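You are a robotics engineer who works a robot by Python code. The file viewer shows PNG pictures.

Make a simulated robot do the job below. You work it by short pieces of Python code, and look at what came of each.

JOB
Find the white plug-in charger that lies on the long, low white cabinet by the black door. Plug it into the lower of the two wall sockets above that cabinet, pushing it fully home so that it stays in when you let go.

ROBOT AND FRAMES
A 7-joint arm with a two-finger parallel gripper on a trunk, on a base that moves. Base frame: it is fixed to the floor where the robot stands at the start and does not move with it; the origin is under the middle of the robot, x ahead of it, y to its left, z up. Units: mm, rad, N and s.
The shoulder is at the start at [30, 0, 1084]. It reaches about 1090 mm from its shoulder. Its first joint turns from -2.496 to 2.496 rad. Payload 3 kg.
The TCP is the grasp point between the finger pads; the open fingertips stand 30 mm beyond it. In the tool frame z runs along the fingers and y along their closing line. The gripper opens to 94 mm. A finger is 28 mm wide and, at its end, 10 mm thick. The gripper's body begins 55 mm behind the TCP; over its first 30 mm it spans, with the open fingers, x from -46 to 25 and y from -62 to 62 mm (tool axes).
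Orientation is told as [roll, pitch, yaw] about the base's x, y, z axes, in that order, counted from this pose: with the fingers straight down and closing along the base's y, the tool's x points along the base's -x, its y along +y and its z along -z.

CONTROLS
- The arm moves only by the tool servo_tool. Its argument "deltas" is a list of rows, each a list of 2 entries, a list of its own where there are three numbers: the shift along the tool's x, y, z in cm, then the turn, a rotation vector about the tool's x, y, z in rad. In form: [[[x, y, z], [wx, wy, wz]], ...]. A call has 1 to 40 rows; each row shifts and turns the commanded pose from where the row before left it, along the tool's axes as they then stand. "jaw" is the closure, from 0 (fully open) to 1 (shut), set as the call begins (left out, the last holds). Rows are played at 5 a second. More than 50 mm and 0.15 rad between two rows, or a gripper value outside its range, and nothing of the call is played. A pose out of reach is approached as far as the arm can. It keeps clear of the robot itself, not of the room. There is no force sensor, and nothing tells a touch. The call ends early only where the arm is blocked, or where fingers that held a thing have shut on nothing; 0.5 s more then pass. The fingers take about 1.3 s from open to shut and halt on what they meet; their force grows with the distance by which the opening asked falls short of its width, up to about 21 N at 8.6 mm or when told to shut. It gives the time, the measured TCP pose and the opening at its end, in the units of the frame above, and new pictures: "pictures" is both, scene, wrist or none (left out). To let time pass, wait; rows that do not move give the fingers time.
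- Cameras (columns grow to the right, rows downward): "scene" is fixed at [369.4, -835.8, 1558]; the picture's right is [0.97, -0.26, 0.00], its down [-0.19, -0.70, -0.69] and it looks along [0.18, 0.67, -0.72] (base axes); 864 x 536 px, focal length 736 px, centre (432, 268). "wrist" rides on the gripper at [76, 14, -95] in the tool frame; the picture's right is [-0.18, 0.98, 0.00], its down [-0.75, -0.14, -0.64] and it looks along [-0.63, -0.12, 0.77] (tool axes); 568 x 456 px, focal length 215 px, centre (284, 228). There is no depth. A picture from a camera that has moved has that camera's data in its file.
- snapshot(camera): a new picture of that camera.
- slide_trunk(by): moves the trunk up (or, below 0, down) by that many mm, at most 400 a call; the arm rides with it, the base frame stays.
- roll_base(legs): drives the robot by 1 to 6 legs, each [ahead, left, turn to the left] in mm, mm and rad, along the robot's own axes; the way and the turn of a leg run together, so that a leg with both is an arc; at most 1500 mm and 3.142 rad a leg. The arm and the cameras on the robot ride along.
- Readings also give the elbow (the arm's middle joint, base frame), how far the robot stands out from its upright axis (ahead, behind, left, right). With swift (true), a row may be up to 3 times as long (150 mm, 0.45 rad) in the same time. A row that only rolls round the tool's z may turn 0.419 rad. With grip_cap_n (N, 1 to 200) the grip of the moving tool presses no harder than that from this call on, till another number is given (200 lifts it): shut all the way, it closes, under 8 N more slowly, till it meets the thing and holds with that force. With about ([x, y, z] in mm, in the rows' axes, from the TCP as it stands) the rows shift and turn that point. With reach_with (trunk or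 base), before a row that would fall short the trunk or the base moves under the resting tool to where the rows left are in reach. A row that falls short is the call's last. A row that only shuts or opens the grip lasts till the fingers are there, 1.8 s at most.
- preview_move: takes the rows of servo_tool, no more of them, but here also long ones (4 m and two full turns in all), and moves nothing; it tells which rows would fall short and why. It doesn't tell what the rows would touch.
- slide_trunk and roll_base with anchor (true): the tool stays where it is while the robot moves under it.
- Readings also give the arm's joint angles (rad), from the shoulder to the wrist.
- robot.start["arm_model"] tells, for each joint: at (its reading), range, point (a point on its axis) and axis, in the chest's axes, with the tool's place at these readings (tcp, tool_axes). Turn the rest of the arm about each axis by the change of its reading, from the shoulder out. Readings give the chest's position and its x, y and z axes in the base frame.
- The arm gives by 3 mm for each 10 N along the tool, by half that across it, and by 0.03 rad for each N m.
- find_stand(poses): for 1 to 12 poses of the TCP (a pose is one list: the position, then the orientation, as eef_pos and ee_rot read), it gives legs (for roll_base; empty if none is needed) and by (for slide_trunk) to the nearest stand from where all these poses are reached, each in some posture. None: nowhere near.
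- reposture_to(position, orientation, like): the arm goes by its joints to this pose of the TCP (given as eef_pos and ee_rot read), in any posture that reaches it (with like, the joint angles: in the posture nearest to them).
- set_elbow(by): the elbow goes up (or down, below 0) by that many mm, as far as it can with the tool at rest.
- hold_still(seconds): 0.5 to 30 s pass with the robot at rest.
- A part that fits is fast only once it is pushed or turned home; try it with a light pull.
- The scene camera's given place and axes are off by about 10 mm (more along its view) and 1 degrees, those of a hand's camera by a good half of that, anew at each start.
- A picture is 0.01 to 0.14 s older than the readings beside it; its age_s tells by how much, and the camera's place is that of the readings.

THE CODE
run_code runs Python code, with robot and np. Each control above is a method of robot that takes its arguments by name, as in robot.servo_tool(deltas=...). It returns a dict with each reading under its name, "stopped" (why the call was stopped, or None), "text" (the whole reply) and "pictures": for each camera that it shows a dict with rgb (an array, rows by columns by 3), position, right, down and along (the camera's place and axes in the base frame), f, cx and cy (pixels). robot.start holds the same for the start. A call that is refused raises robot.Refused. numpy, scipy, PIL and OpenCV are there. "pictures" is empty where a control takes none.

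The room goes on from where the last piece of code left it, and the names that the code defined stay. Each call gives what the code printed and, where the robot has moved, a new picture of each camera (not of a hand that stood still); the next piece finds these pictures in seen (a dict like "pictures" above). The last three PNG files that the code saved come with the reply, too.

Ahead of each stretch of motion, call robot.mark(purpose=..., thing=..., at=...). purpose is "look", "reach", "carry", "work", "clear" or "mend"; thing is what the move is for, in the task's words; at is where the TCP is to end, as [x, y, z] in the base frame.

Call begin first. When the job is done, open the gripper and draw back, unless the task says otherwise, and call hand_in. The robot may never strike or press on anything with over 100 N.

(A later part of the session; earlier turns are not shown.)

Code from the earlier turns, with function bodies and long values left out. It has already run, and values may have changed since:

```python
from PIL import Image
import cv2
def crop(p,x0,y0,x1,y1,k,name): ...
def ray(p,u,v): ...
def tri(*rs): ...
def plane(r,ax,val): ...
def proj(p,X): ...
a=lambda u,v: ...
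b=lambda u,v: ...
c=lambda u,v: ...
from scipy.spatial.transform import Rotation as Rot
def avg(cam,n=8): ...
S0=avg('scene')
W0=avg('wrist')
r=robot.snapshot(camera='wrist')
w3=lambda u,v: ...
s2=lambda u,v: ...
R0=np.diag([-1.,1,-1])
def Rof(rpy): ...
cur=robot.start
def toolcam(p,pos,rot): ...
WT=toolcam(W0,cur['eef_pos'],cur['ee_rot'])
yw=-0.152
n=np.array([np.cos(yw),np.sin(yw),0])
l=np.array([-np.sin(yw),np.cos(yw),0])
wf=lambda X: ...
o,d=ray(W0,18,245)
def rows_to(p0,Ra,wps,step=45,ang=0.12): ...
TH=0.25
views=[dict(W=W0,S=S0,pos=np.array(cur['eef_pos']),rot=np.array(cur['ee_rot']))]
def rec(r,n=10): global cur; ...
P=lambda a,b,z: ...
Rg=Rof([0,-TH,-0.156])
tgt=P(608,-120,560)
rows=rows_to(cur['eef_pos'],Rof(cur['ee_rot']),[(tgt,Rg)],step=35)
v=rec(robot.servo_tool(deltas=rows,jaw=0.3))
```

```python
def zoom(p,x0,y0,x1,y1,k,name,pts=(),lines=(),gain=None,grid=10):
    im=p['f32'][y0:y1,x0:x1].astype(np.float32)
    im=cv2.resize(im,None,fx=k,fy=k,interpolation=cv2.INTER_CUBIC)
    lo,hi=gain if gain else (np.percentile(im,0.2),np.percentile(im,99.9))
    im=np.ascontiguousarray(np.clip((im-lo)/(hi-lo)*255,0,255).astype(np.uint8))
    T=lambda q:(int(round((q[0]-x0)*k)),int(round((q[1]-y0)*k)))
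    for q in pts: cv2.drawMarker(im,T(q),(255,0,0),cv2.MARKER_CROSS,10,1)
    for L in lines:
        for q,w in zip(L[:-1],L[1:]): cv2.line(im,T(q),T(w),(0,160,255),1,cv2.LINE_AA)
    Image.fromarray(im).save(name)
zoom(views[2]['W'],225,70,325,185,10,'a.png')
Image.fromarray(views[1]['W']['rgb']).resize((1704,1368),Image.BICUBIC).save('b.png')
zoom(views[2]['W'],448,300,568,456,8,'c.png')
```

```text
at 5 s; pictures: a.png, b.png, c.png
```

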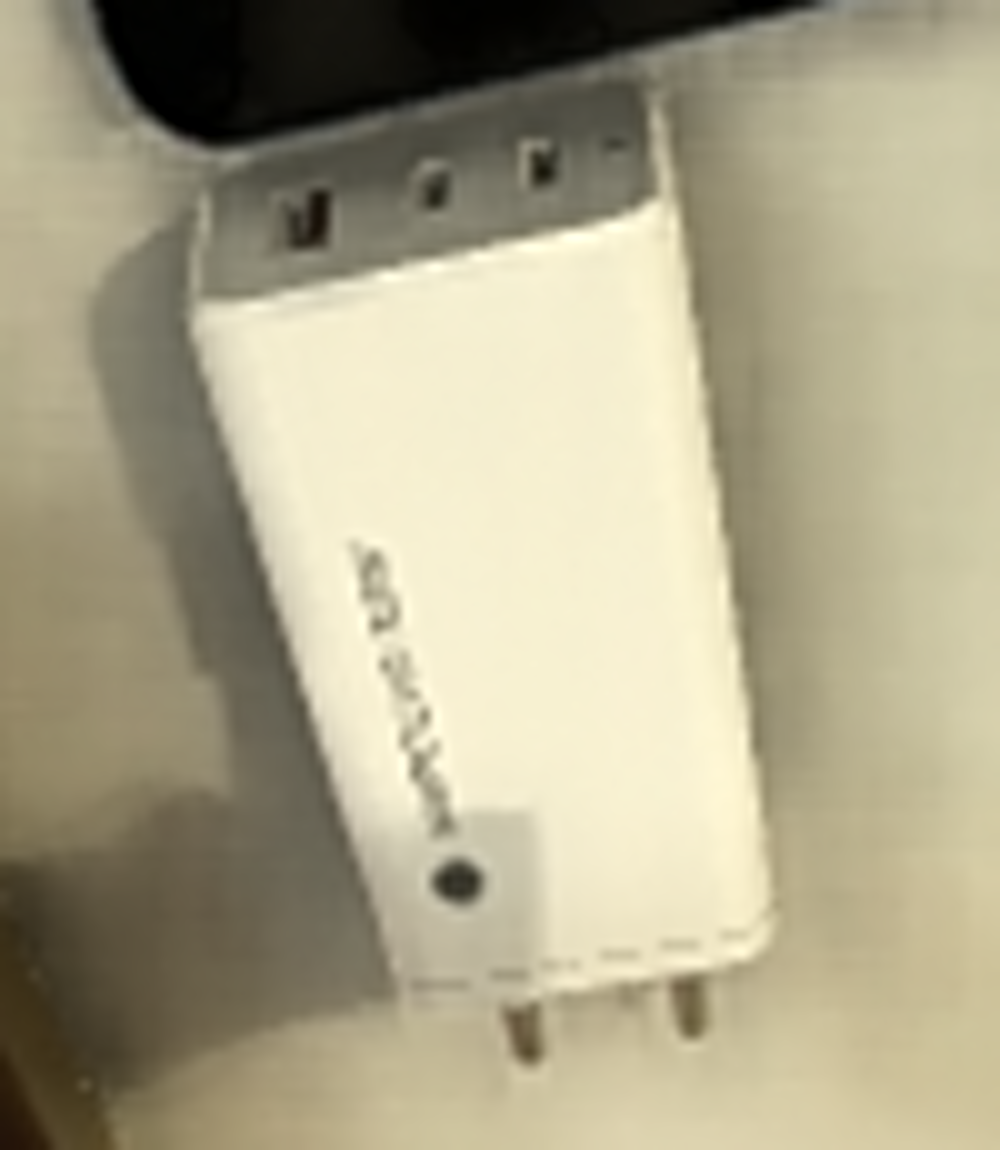

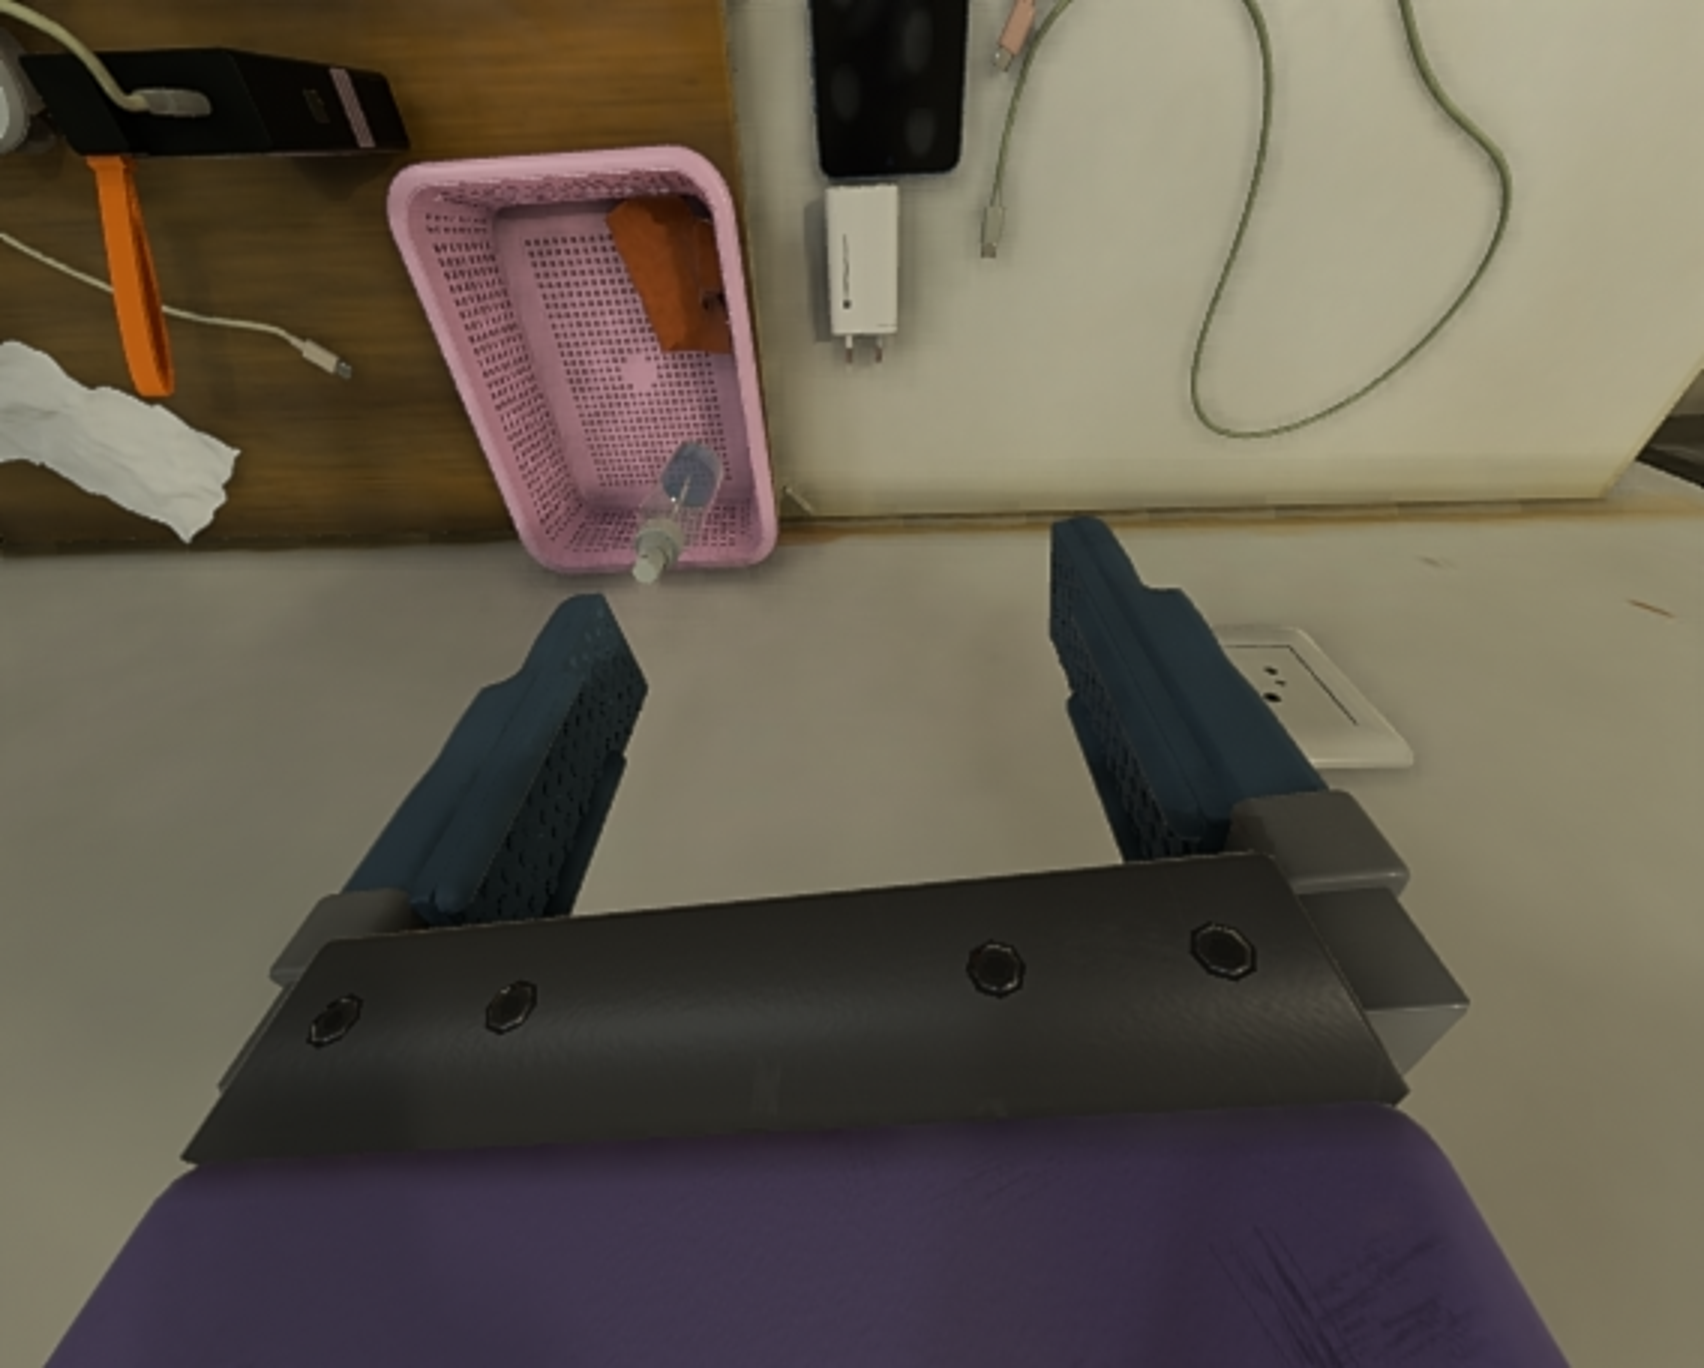

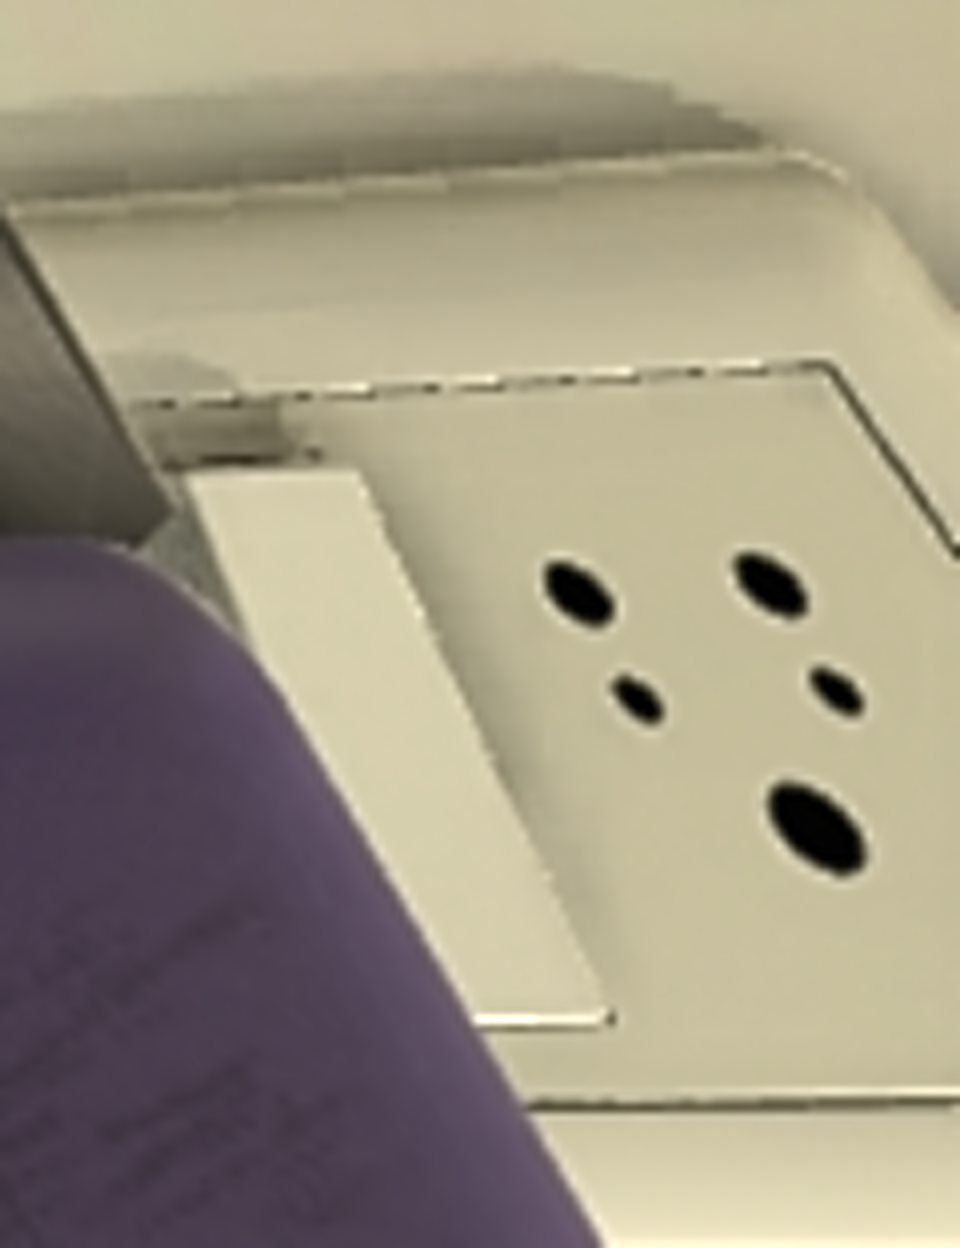

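```python
for v in views: print(v['W']['position'],v['W']['right'],v['W']['along'])
zoom(views[1]['W'],255,45,345,180,9,'a.png')
zoom(views[1]['W'],395,190,485,270,12,'b.png')
zoom(views[2]['S'],515,240,575,345,12,'c.png')
```

```text
[ 540.6 -212.6 1018.2] [ 1.829e-01  9.831e-01 -7.000e-04] [ 0.631  -0.1179 -0.7668]
[ 539.5 -211.9  878.5] [0.1845 0.9828 0.0018] [ 0.6301 -0.1168 -0.7678]
[ 490.6 -184.3  635.9] [0.3309 0.9426 0.0453] [ 0.7713 -0.2424 -0.5886]
at 5 s; pictures: a.png, b.png, c.png
```

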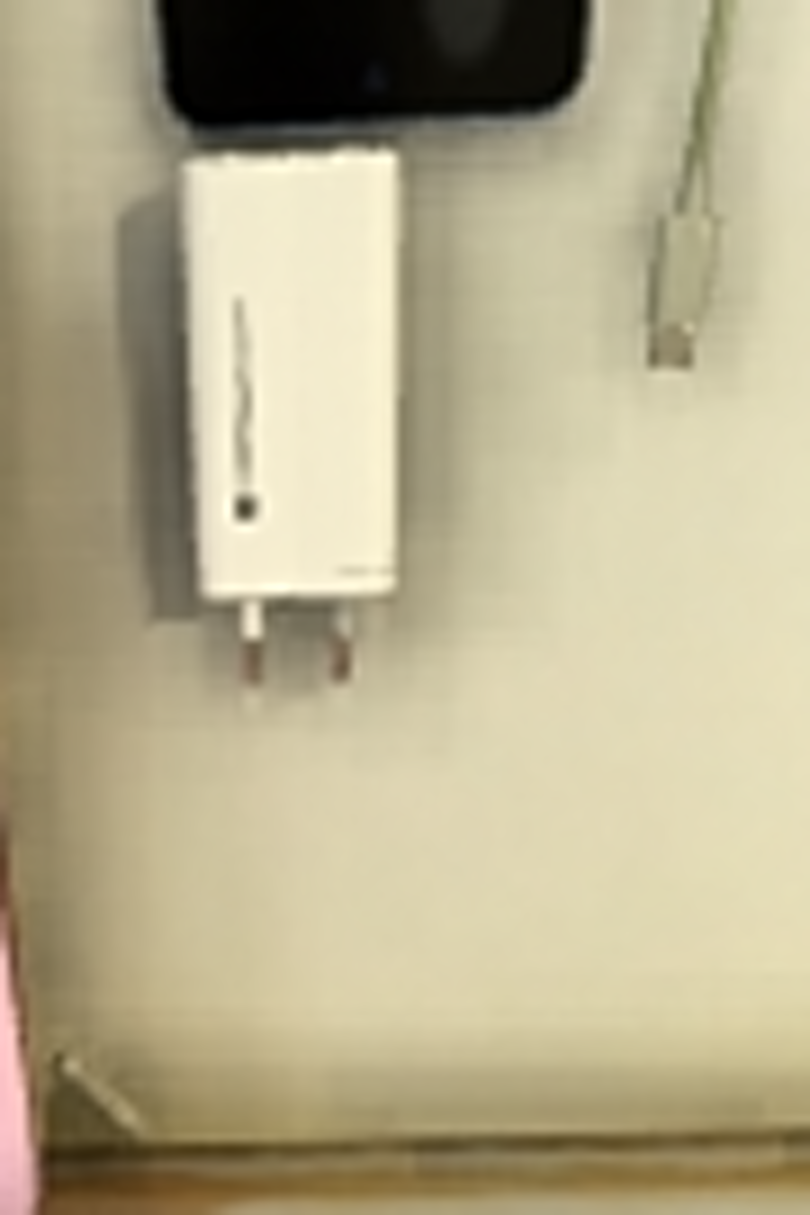

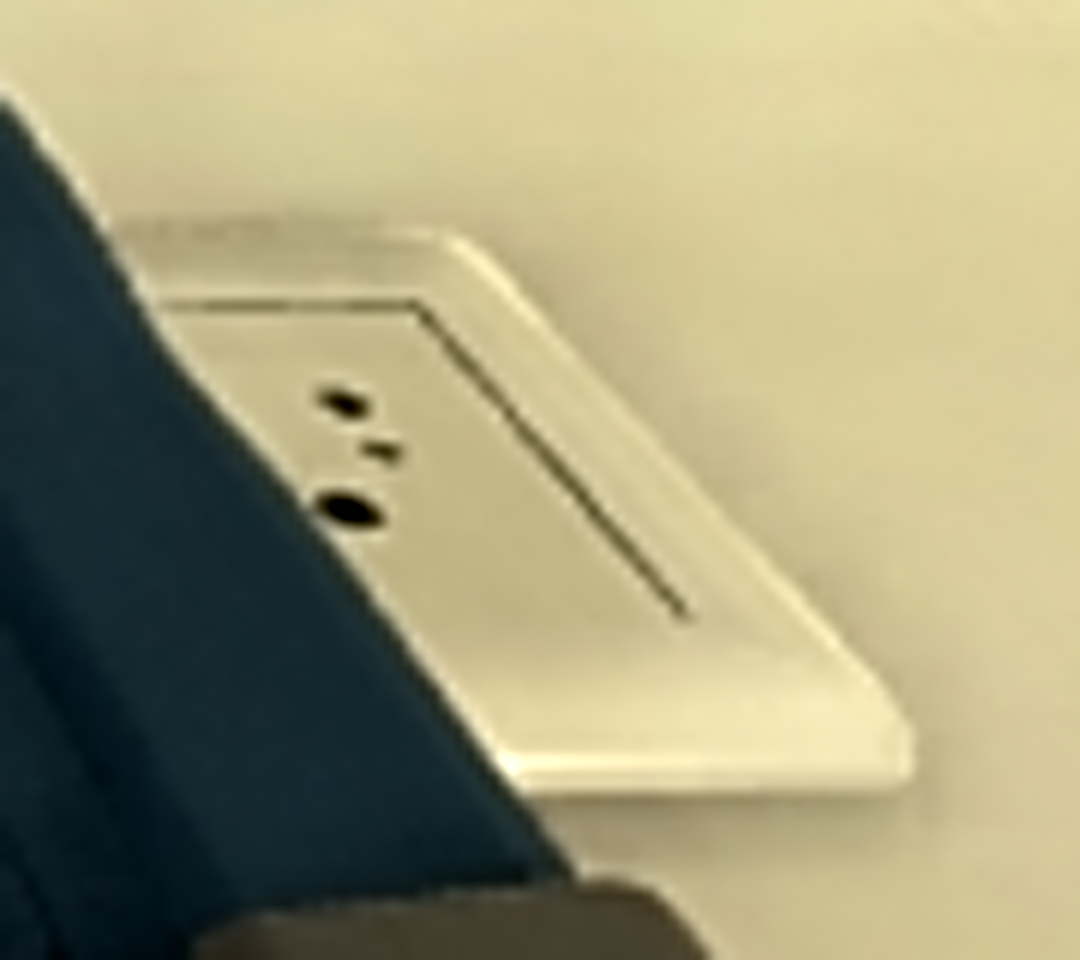

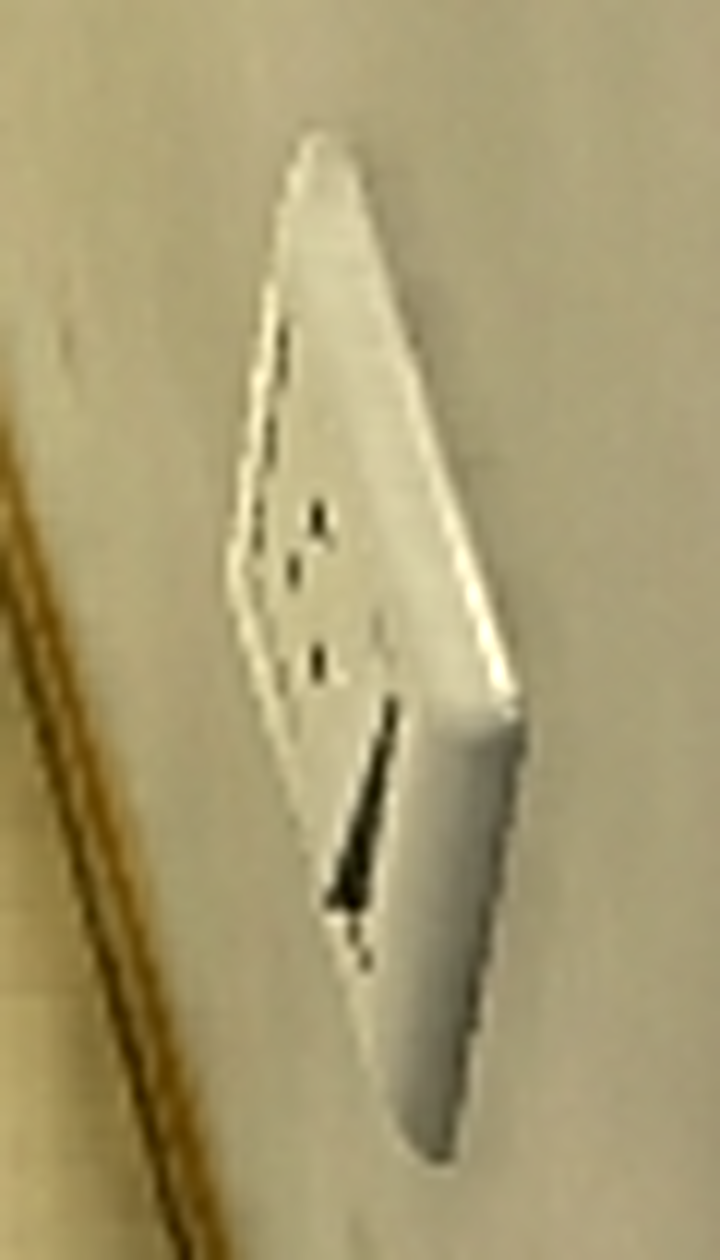

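```python
zoom(views[0]['W'],255,45,345,160,10,'a.png')
zoom(views[1]['W'],150,160,420,270,6,'b.png',gain=(0,150))
zoom(views[2]['W'],150,160,420,270,6,'c.png',gain=(0,150))
```

```text
at 5 s; pictures: a.png, b.png, c.png
```

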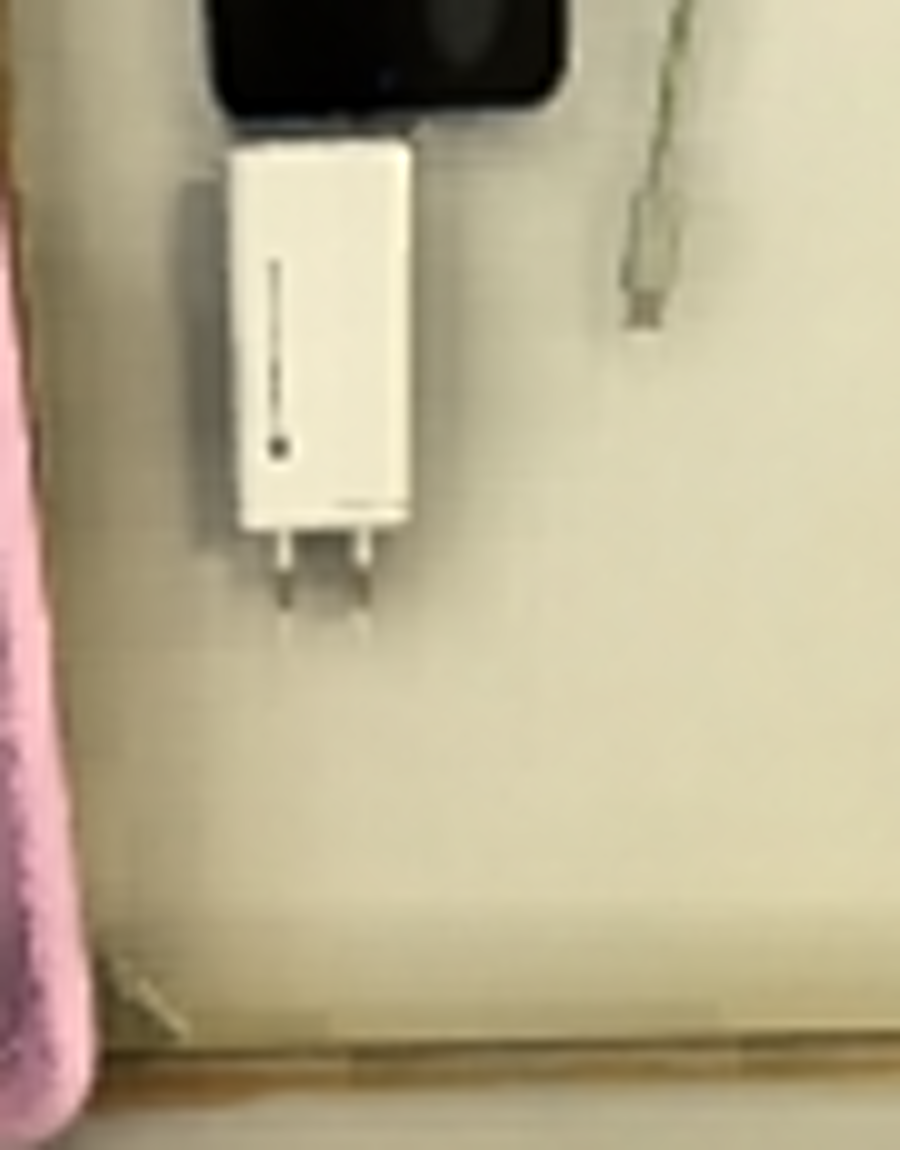

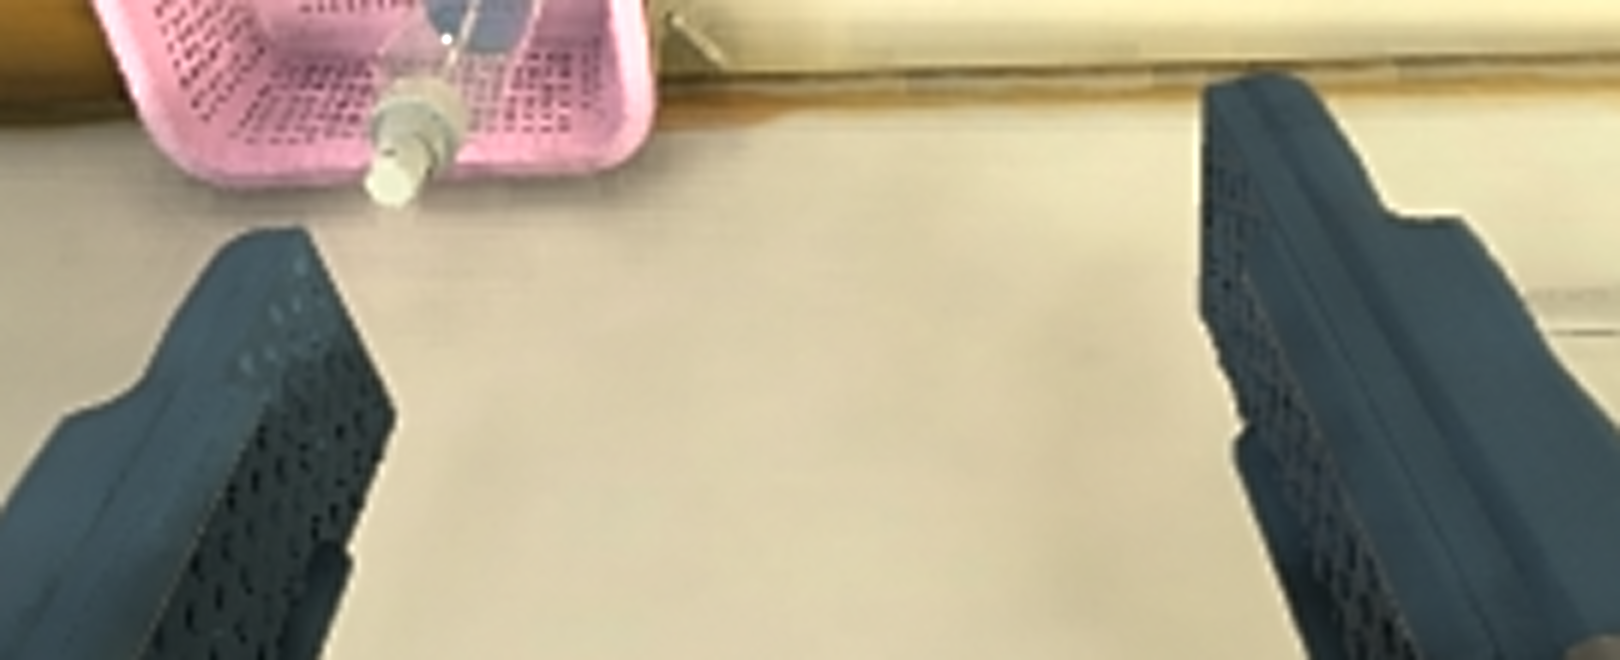

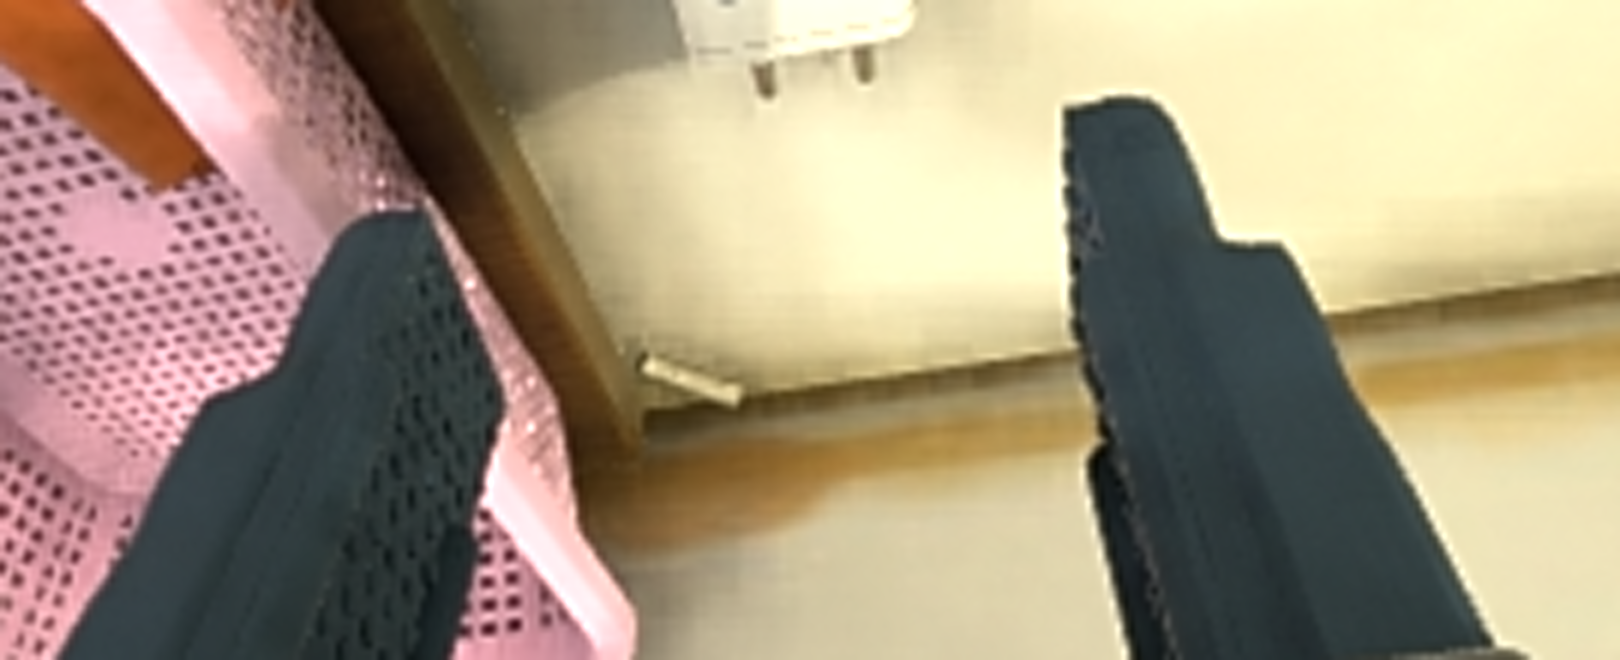

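```python
from scipy.optimize import least_squares
def Z(x0,y0,k): return lambda u,v:(x0+u/k,y0+v/k)
def blob(p,u,v,r):
    g=p['f32'].mean(2)
    for it in range(3):
        x0,x1,y0,y1=int(u-r-2),min(int(u+r+3),g.shape[1]),int(v-r-2),int(v+r+3)
        yy,xx=np.mgrid[y0:y1,x0:x1]+.5;s=g[y0:y1,x0:x1];rr=np.hypot(xx-u,yy-v)
        bg=np.median(s[(rr>r)&(rr<r+2)]);w=np.clip(bg*.95-s,0,None)*(rr<=r)
        u,v=(w*xx).sum()/w.sum(),(w*yy).sum()/w.sum()
    return (float(u),float(v))
obs=[]
def add(vi,z,d,s=0.4):
    for k,q in d.items(): obs.append((vi,k,z(*q),s))
add(0,Z(255,45,10),dict(dot=(279,446),pinm=(285,610),pinp=(363,607),usb=(642,329),phcam=(388,78),stick=(186,1032)))
add(1,Z(255,45,9),dict(dot=(245,507),pinm=(252,686),pinp=(340,683),usb=(670,368),phcam=(376,77),stick=(142,1132)))
add(2,Z(225,70,10),dict(dot=(458,881),pinm=(531,1065),pinp=(693,1039)))
add(2,Z(0,0,3),dict(usb=(1067,325),phcam=(852,200)),0.5)
add(2,Z(150,160,6),dict(stick=(740,397)),0.8)
add('S',Z(435,428,16),dict(dot=(693,368),pinm=(1000,398),pinp=(972,254)))
add('S',Z(340,400,5),dict(usb=(605,97),phcam=(501,240),bott=(1078,296),pink=(385,124),board=(106,481)),0.6)
add(1,Z(150,160,6),dict(bott=(389,185)),0.6);add(0,Z(160,20,6),dict(bott=(433,818)),0.6)
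add(1,Z(0,0,3),dict(pink=(1000,71),cab=(1603,497),mark=(1650,608)),0.7);add(0,w3,dict(pink=(738,1279),cab=(241,936),mark=(233,863)),0.7)
add('S',Z(0,0,1),dict(cab=(500.5,240)),1.2)
add(1,Z(395,190,12),dict(hp=(345,404),sp=(382,451),he=(350,510),c1=(414,303),c2=(691,622)))
add(2,Z(448,300,8),dict(hp=(771,585),hm=(579,594),sp=(837,692),sm=(638,699),he=(817,828),c1=(828,365)),0.3)
add(0,c,dict(he=(737,772),hm=(696,749),hp=(741,748),c1=(773,722),c2=(833,795)))
add('S',Z(515,240,12),dict(he=(318,520),hm=(318,665),hp=(293,572)),0.6)
fobs=[]
def addf(op,z,d):
    for (k,sg),q in d.items(): fobs.append((op,k,sg,z(*q)))
addf(94.2,Z(150,160,6),{('a',-1):(303,228),('a',1):(1203,84),('b',-1):(397,412),('b',1):(1201,315),('c',-1):(64,417),('c',1):(1462,219)})
addf(65.9,Z(150,160,6),{('a',-1):(424,208),('a',1):(1063,106),('b',-1):(505,400),('c',-1):(205,402),('c',1):(1284,243)})
addf(0,Z(0,0,3),{('s1',-1):(511,1007),('s1',1):(996,968),('s2',-1):(335,1020),('s2',1):(1223,950)})
Cn=np.array([75.6,14.1,-95.4])
def orth(M): U,_,V=np.linalg.svd(M);return U@V
Mof=lambda p:orth(np.array([p['right'],p['down'],p['along']]).T)
def pj(C,M,X,f,cx,cy): d=(np.asarray(X)-C)@M;return np.stack([cx+f*d[...,0]/d[...,2],cy+f*d[...,1]/d[...,2]],-1)
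rv=lambda w:Rot.from_rotvec(w).as_matrix()
def mk(C,M,p): q=dict(p);q.update(position=C,right=M[:,0],down=M[:,1],along=M[:,2]);return q
def BA(extra=None,show=True):
    global Mn,sol
    Mn=orth(sum(Rof(v['rot']).T@Mof(v['W']) for v in views))
    base=[]
    for v in views:
        R2=Mof(v['W'])@Mn.T;R=orth(R2+Rof(v['rot']));base.append(((v['pos']+v['W']['position']-R2@Cn)/2,R))
    names=sorted({o[1] for o in obs if sum(q[1]==o[1] for q in obs)>1})
    X0=[tri(*[ray(S0 if o[0]=='S' else views[o[0]]['W'],*o[2]) for o in obs if o[1]==k])[0] for k in names]
    fn=['a','b','c','s1','s2'];F0=[[12,0,30],[-12,0,30],[14,15,0],[22,22,-70],[22,40,-70]]
    nv=len(views);x0=np.r_[np.zeros(12+6*nv),np.ravel(F0),np.ravel(X0),-0.152]
    def un(x):
        Ct=Cn+x[:3];Mt=rv(x[3:6])@Mn;cams={'S':(S0['position']+x[6:9],rv(x[9:12])@Mof(S0))};T=[]
        for i,(p,R) in enumerate(base):
            e=x[12+6*i:18+6*i];R=rv(e[3:])@R;p=p+e[:3];T.append((p,R));cams[i]=(p+R@Ct,R@Mt)
        o=12+6*nv
        return Ct,Mt,cams,T,dict(zip(fn,x[o:o+15].reshape(-1,3))),dict(zip(names,x[o+15:-1].reshape(-1,3))),x[-1]
    def res(x,pr=False):
        Ct,Mt,cams,T,F,X,wy=un(x)
        r=[x[:3]/4,x[3:6]/.008,x[6:9]/10,x[9:12]/.015,(x[12:12+6*nv].reshape(-1,6)/[.45,.45,.45,.001,.001,.001]).ravel()]
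        for vi,k,q,s in obs:
            if k not in X: continue
            e=pj(*cams[vi],X[k],*((736.3,432,268) if vi=='S' else (214.6,284,228)))-q;r.append(e/s)
            if pr and np.abs(e/s).max()>1.5: print('  big',vi,k,e.round(2))
        for op,k,sg,q in fobs:
            f=F[k];e=pj(Ct,Mt,[f[0],sg*(op/2+f[1]),f[2]],214.6,284,228)-q;r.append(e/.5)
            if pr and np.abs(e).max()>.8: print('  big',op,k,sg,e.round(2))
        r.append([(F['a'][0]+F['b'][0])/1.5,(F['a'][2]-29)/1.5,(F['b'][2]-29)/1.5,F['a'][1]/.7,F['b'][1]/.7,(F['s1'][0]-22)/4,(F['s1'][0]-F['s2'][0])/.05,(F['s1'][2]-F['s2'][2])/.05])
        nn=np.array([np.cos(wy),np.sin(wy),0]);ll=np.array([-np.sin(wy),np.cos(wy),0])
        r.append([(wy+.152)/.01]+[(X[k]-X['he'])@nn/(.05 if k[0]!='c' else .5) for k in('hp','hm','sp','sm','c1','c2','c3','c4') if k in X])
        r.append([(X['hp'][2]-X['hm'][2])/.05,(X['hp']+X['hm']-2*X['he'])@ll/.05,(X['c1']-X['c2'])@ll/.2])
        if extra: r.append(extra(X,nn,ll))
        return np.concatenate(r)
    s=least_squares(res,x0,x_scale='jac',loss='soft_l1',f_scale=2);res(s.x,True)
    Ct,Mt,cams,T,F,X,wy=un(s.x);sd=np.sqrt(np.diag(np.linalg.inv(s.jac.T@s.jac)))
    sol=dict(Ct=Ct,Mt=Mt,cams=cams,T=T,F=F,X=X,wy=wy)
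    for i,v in enumerate(views): v['Wc']=mk(*cams[i],v['W']);v['Sc']=mk(*cams['S'],v['S'])
    if show:
        print('cost',s.cost,'mount',s.x[:3].round(1),s.x[3:6].round(4),'sd',sd[:6].round(4),'scene',s.x[6:12].round(3),'wy',wy,sd[-1])
        for k in F: print(k,F[k].round(1))
        for k in X: print(k,wf(X[k]))
np.set_printoptions(suppress=True,linewidth=160)
BA()
zt=sol['X']['dot'][2]
for q in [(185,156),(400,150),(204,598),(397,594)]: print(wf(plane(ray(views[1]['Wc'],*Z(255,45,9)(*q)),2,zt-2)))
for q in [(192,312),(672,205),(405,1015),(778,955)]: print(wf(plane(ray(views[2]['Wc'],*Z(225,70,10)(*q)),2,zt-1)))
print('tcp',wf(sol['T'][2][0]))
```

```text
big 94.2 b -1 [-0.13  0.81]
  big 94.2 b 1 [-0.32 -1.48]
cost 20.03953601940617 mount [1.8 5.5 4. ] [ 0.0048  0.0025 -0.0082] sd [1.0415 0.4109 1.5759 0.0017 0.0025 0.0025] scene [-4.793  3.176  0.015  0.019  0.    -0.001] wy -0.14911270597398987 0.009416804600900245
a [13.7  1.  28.6]
b [-13.6   0.9  28.3]
c [13.7 14.9 -0.9]
s1 [ 23.4  22.  -65.2]
s2 [ 23.4  40.1 -65.2]
bott [ 724.3 -232.2  592.2]
c1 [761.9  91.2 612.4]
c2 [762.   91.2 670.2]
cab [767.  403.6 436.3]
dot [ 630.8 -129.6  461.3]
he [762.2  64.  651. ]
hm [762.2  55.1 631.6]
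hp [762.1  73.  631.6]
mark [775.3 323.3 564.6]
phcam [ 569.3 -105.3  442.2]
pink [535.6 -50.5 435.2]
pinm [ 664.5 -129.3  448.1]
pinp [ 664.6 -111.5  448.1]
sp [762.1  72.9 640.6]
stick [ 765.5 -158.2  437.3]
usb [613.7 -48.5 435.7]
[ 578.6 -138.1  459.3]
[ 578.7 -101.4  459.3]
[ 646.1 -137.8  459.3]
[ 646.3 -100.6  459.3]
[ 579.2 -137.9  460.3]
[ 579.  -101.8  460.3]
[ 645.5 -138.5  460.3]
[ 646.  -101.4  460.3]
tcp [ 608.8 -122.3  561.8]
at 5 s; pictures: none, as the robot has not moved
```

```python
for i,(op,nm) in enumerate([(94.2,'a'),(94.2,'b'),(65.9,'c')]):
    p,R=sol['T'][i];Sc=views[i]['Sc'];L=[]
    for sg in(-1,1):
        for d in (0,10):
            L.append([proj(Sc,p+R@np.array([x,sg*(op/2+d),z])) for x,z in [(14,-30),(14,30),(-14,30),(-14,-30)]])
    u,v_=proj(Sc,p).astype(int);zoom(Sc,u-60,v_-70,u+60,v_+60,7,nm+'.png',lines=L)
Sc=views[2]['Sc']
print([wf(plane(ray(Sc,*Z(340,400,5)(*q)),2,442)) for q in [(42,203),(503,145),(535,335),(55,395)]])
print('rim',[tri(ray(views[1]['Wc'],*Z(0,0,3)(*q)),ray(views[2]['Wc'],*Z(0,0,3)(*w))) for q,w in [((770,553),(762,812)),((640,375),(510,595))]])
for zz in (490,500,510,520):
    print(zz,[wf(plane(ray(views[i]['Wc'],*q),2,zz))[1] for i,q in [(0,(160+590/6,100)),(1,(760/3,360/3)),(2,(760/3,780/3))]],wf(plane(ray(Sc,*Z(340,400,5)(800,299)),2,zz))[1])
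```

```text
[array([413.4, -72.5, 442. ]), array([574.8, -67.7, 442. ]), array([ 576.6, -142.3,  442. ]), array([ 415.4, -146. ,  442. ])]
rim [(array([ 721.9, -294. ,  510.6]), [0.3, 0.3]), (array([ 620.1, -355.1,  452.2]), [0.4, 0.4])]
490 [np.float64(-182.1), np.float64(-177.3), np.float64(-186.1)] -166.2
500 [np.float64(-180.9), np.float64(-175.8), np.float64(-180.2)] -171.8
510 [np.float64(-179.7), np.float64(-174.4), np.float64(-174.3)] -177.5
520 [np.float64(-178.7), np.float64(-173.1), np.float64(-168.3)] -183.2
at 5 s; pictures: a.png, b.png, c.png
```

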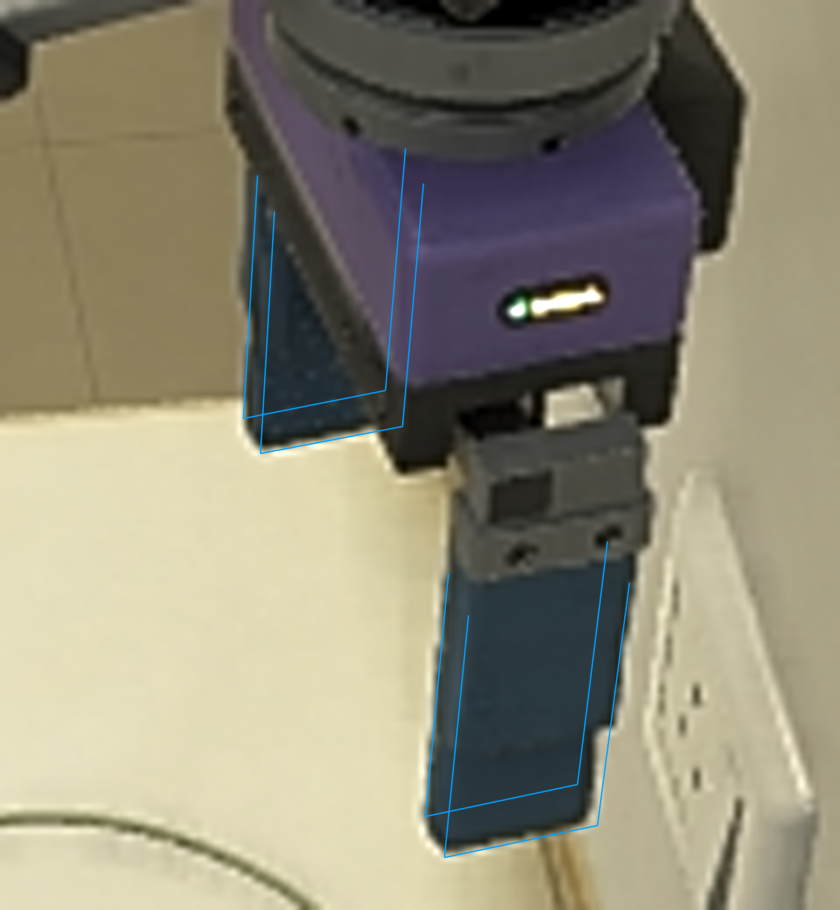

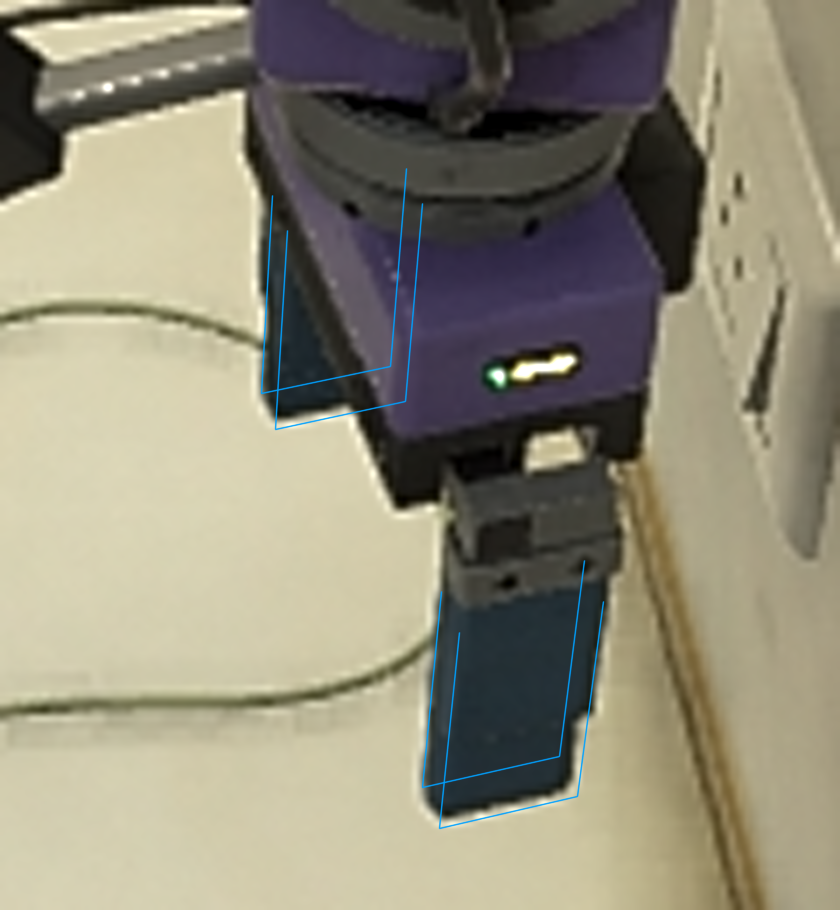

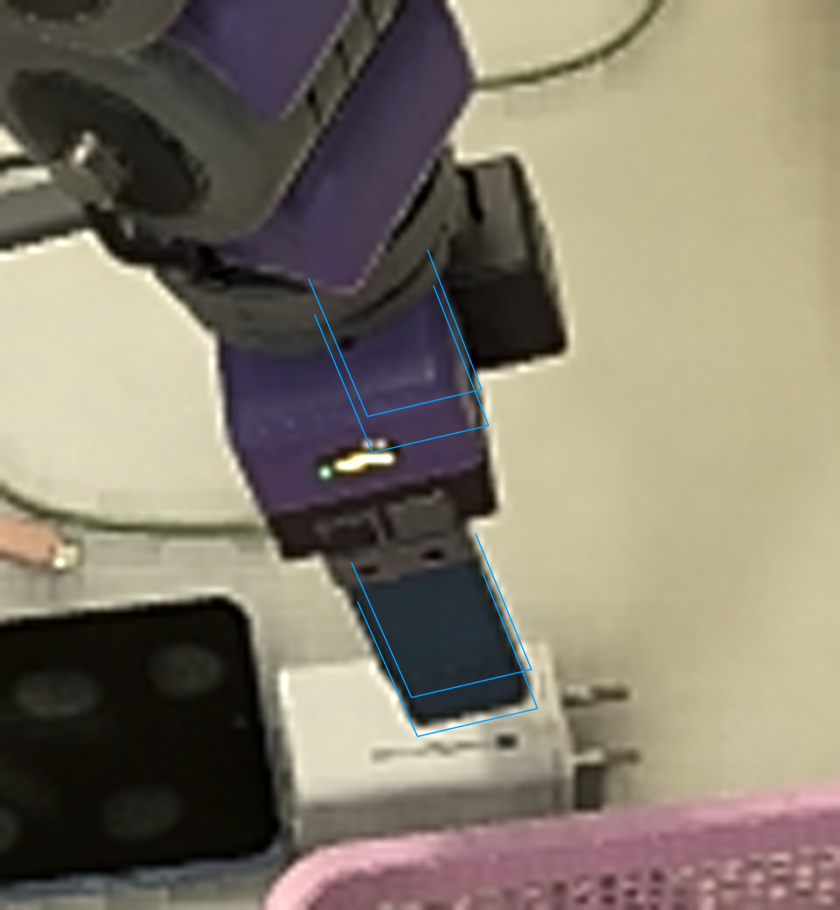

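```python
Rg=Rof([0,-TH,-0.150])
robot.mark(purpose='reach',thing='white plug-in charger',at=P(598,-119.7,468.5).tolist())
p,R=sol['T'][-1]
rows=rows_to(p,R,[(P(599,-119.7,505),Rg)],step=20)
v=rec(robot.servo_tool(deltas=rows,jaw=0.41),16)
print(wf(v['pos']))
zoom(v['W'],225,90,345,220,9,'a.png')
Image.fromarray(v['W']['rgb']).resize((1704,1368),Image.BICUBIC).save('b.png')
```

```text
t: 5.9
eef_pos: [574.2, -208.2, 505.3]
ee_rot: [-0.001, -0.254, -0.15]
opening: 55.0
joint angles: [0.473, 0.578, -0.058, 0.271, 0.433, 0.028, -0.639]
elbow: [448.0, -177.5, 950.1]
joints allow a turn about the tool's z of: [4.189, -3.491]
trunk travel left (down, up): [-35.0, 355.0]
robot x, y, heading: [1.1, -1.5, -0.003]
stands out: [605.0, 265.0, 235.0, 264.0]
chest position: [4.1, -1.8, 1027.0]
chest axes: [[1.0, 0.0, -0.0028], [0.0, 1.0, 0.0011], [0.0028, -0.0011, 1.0]]
3 cam in tool [ 75.66  14.14 -95.49] [-0.1853  0.9826 -0.0013] [-0.6297 -0.1177  0.7679]
[ 599.1 -118.9  505.3]
at 6 s; pictures: scene, wrist, a.png, b.png
```

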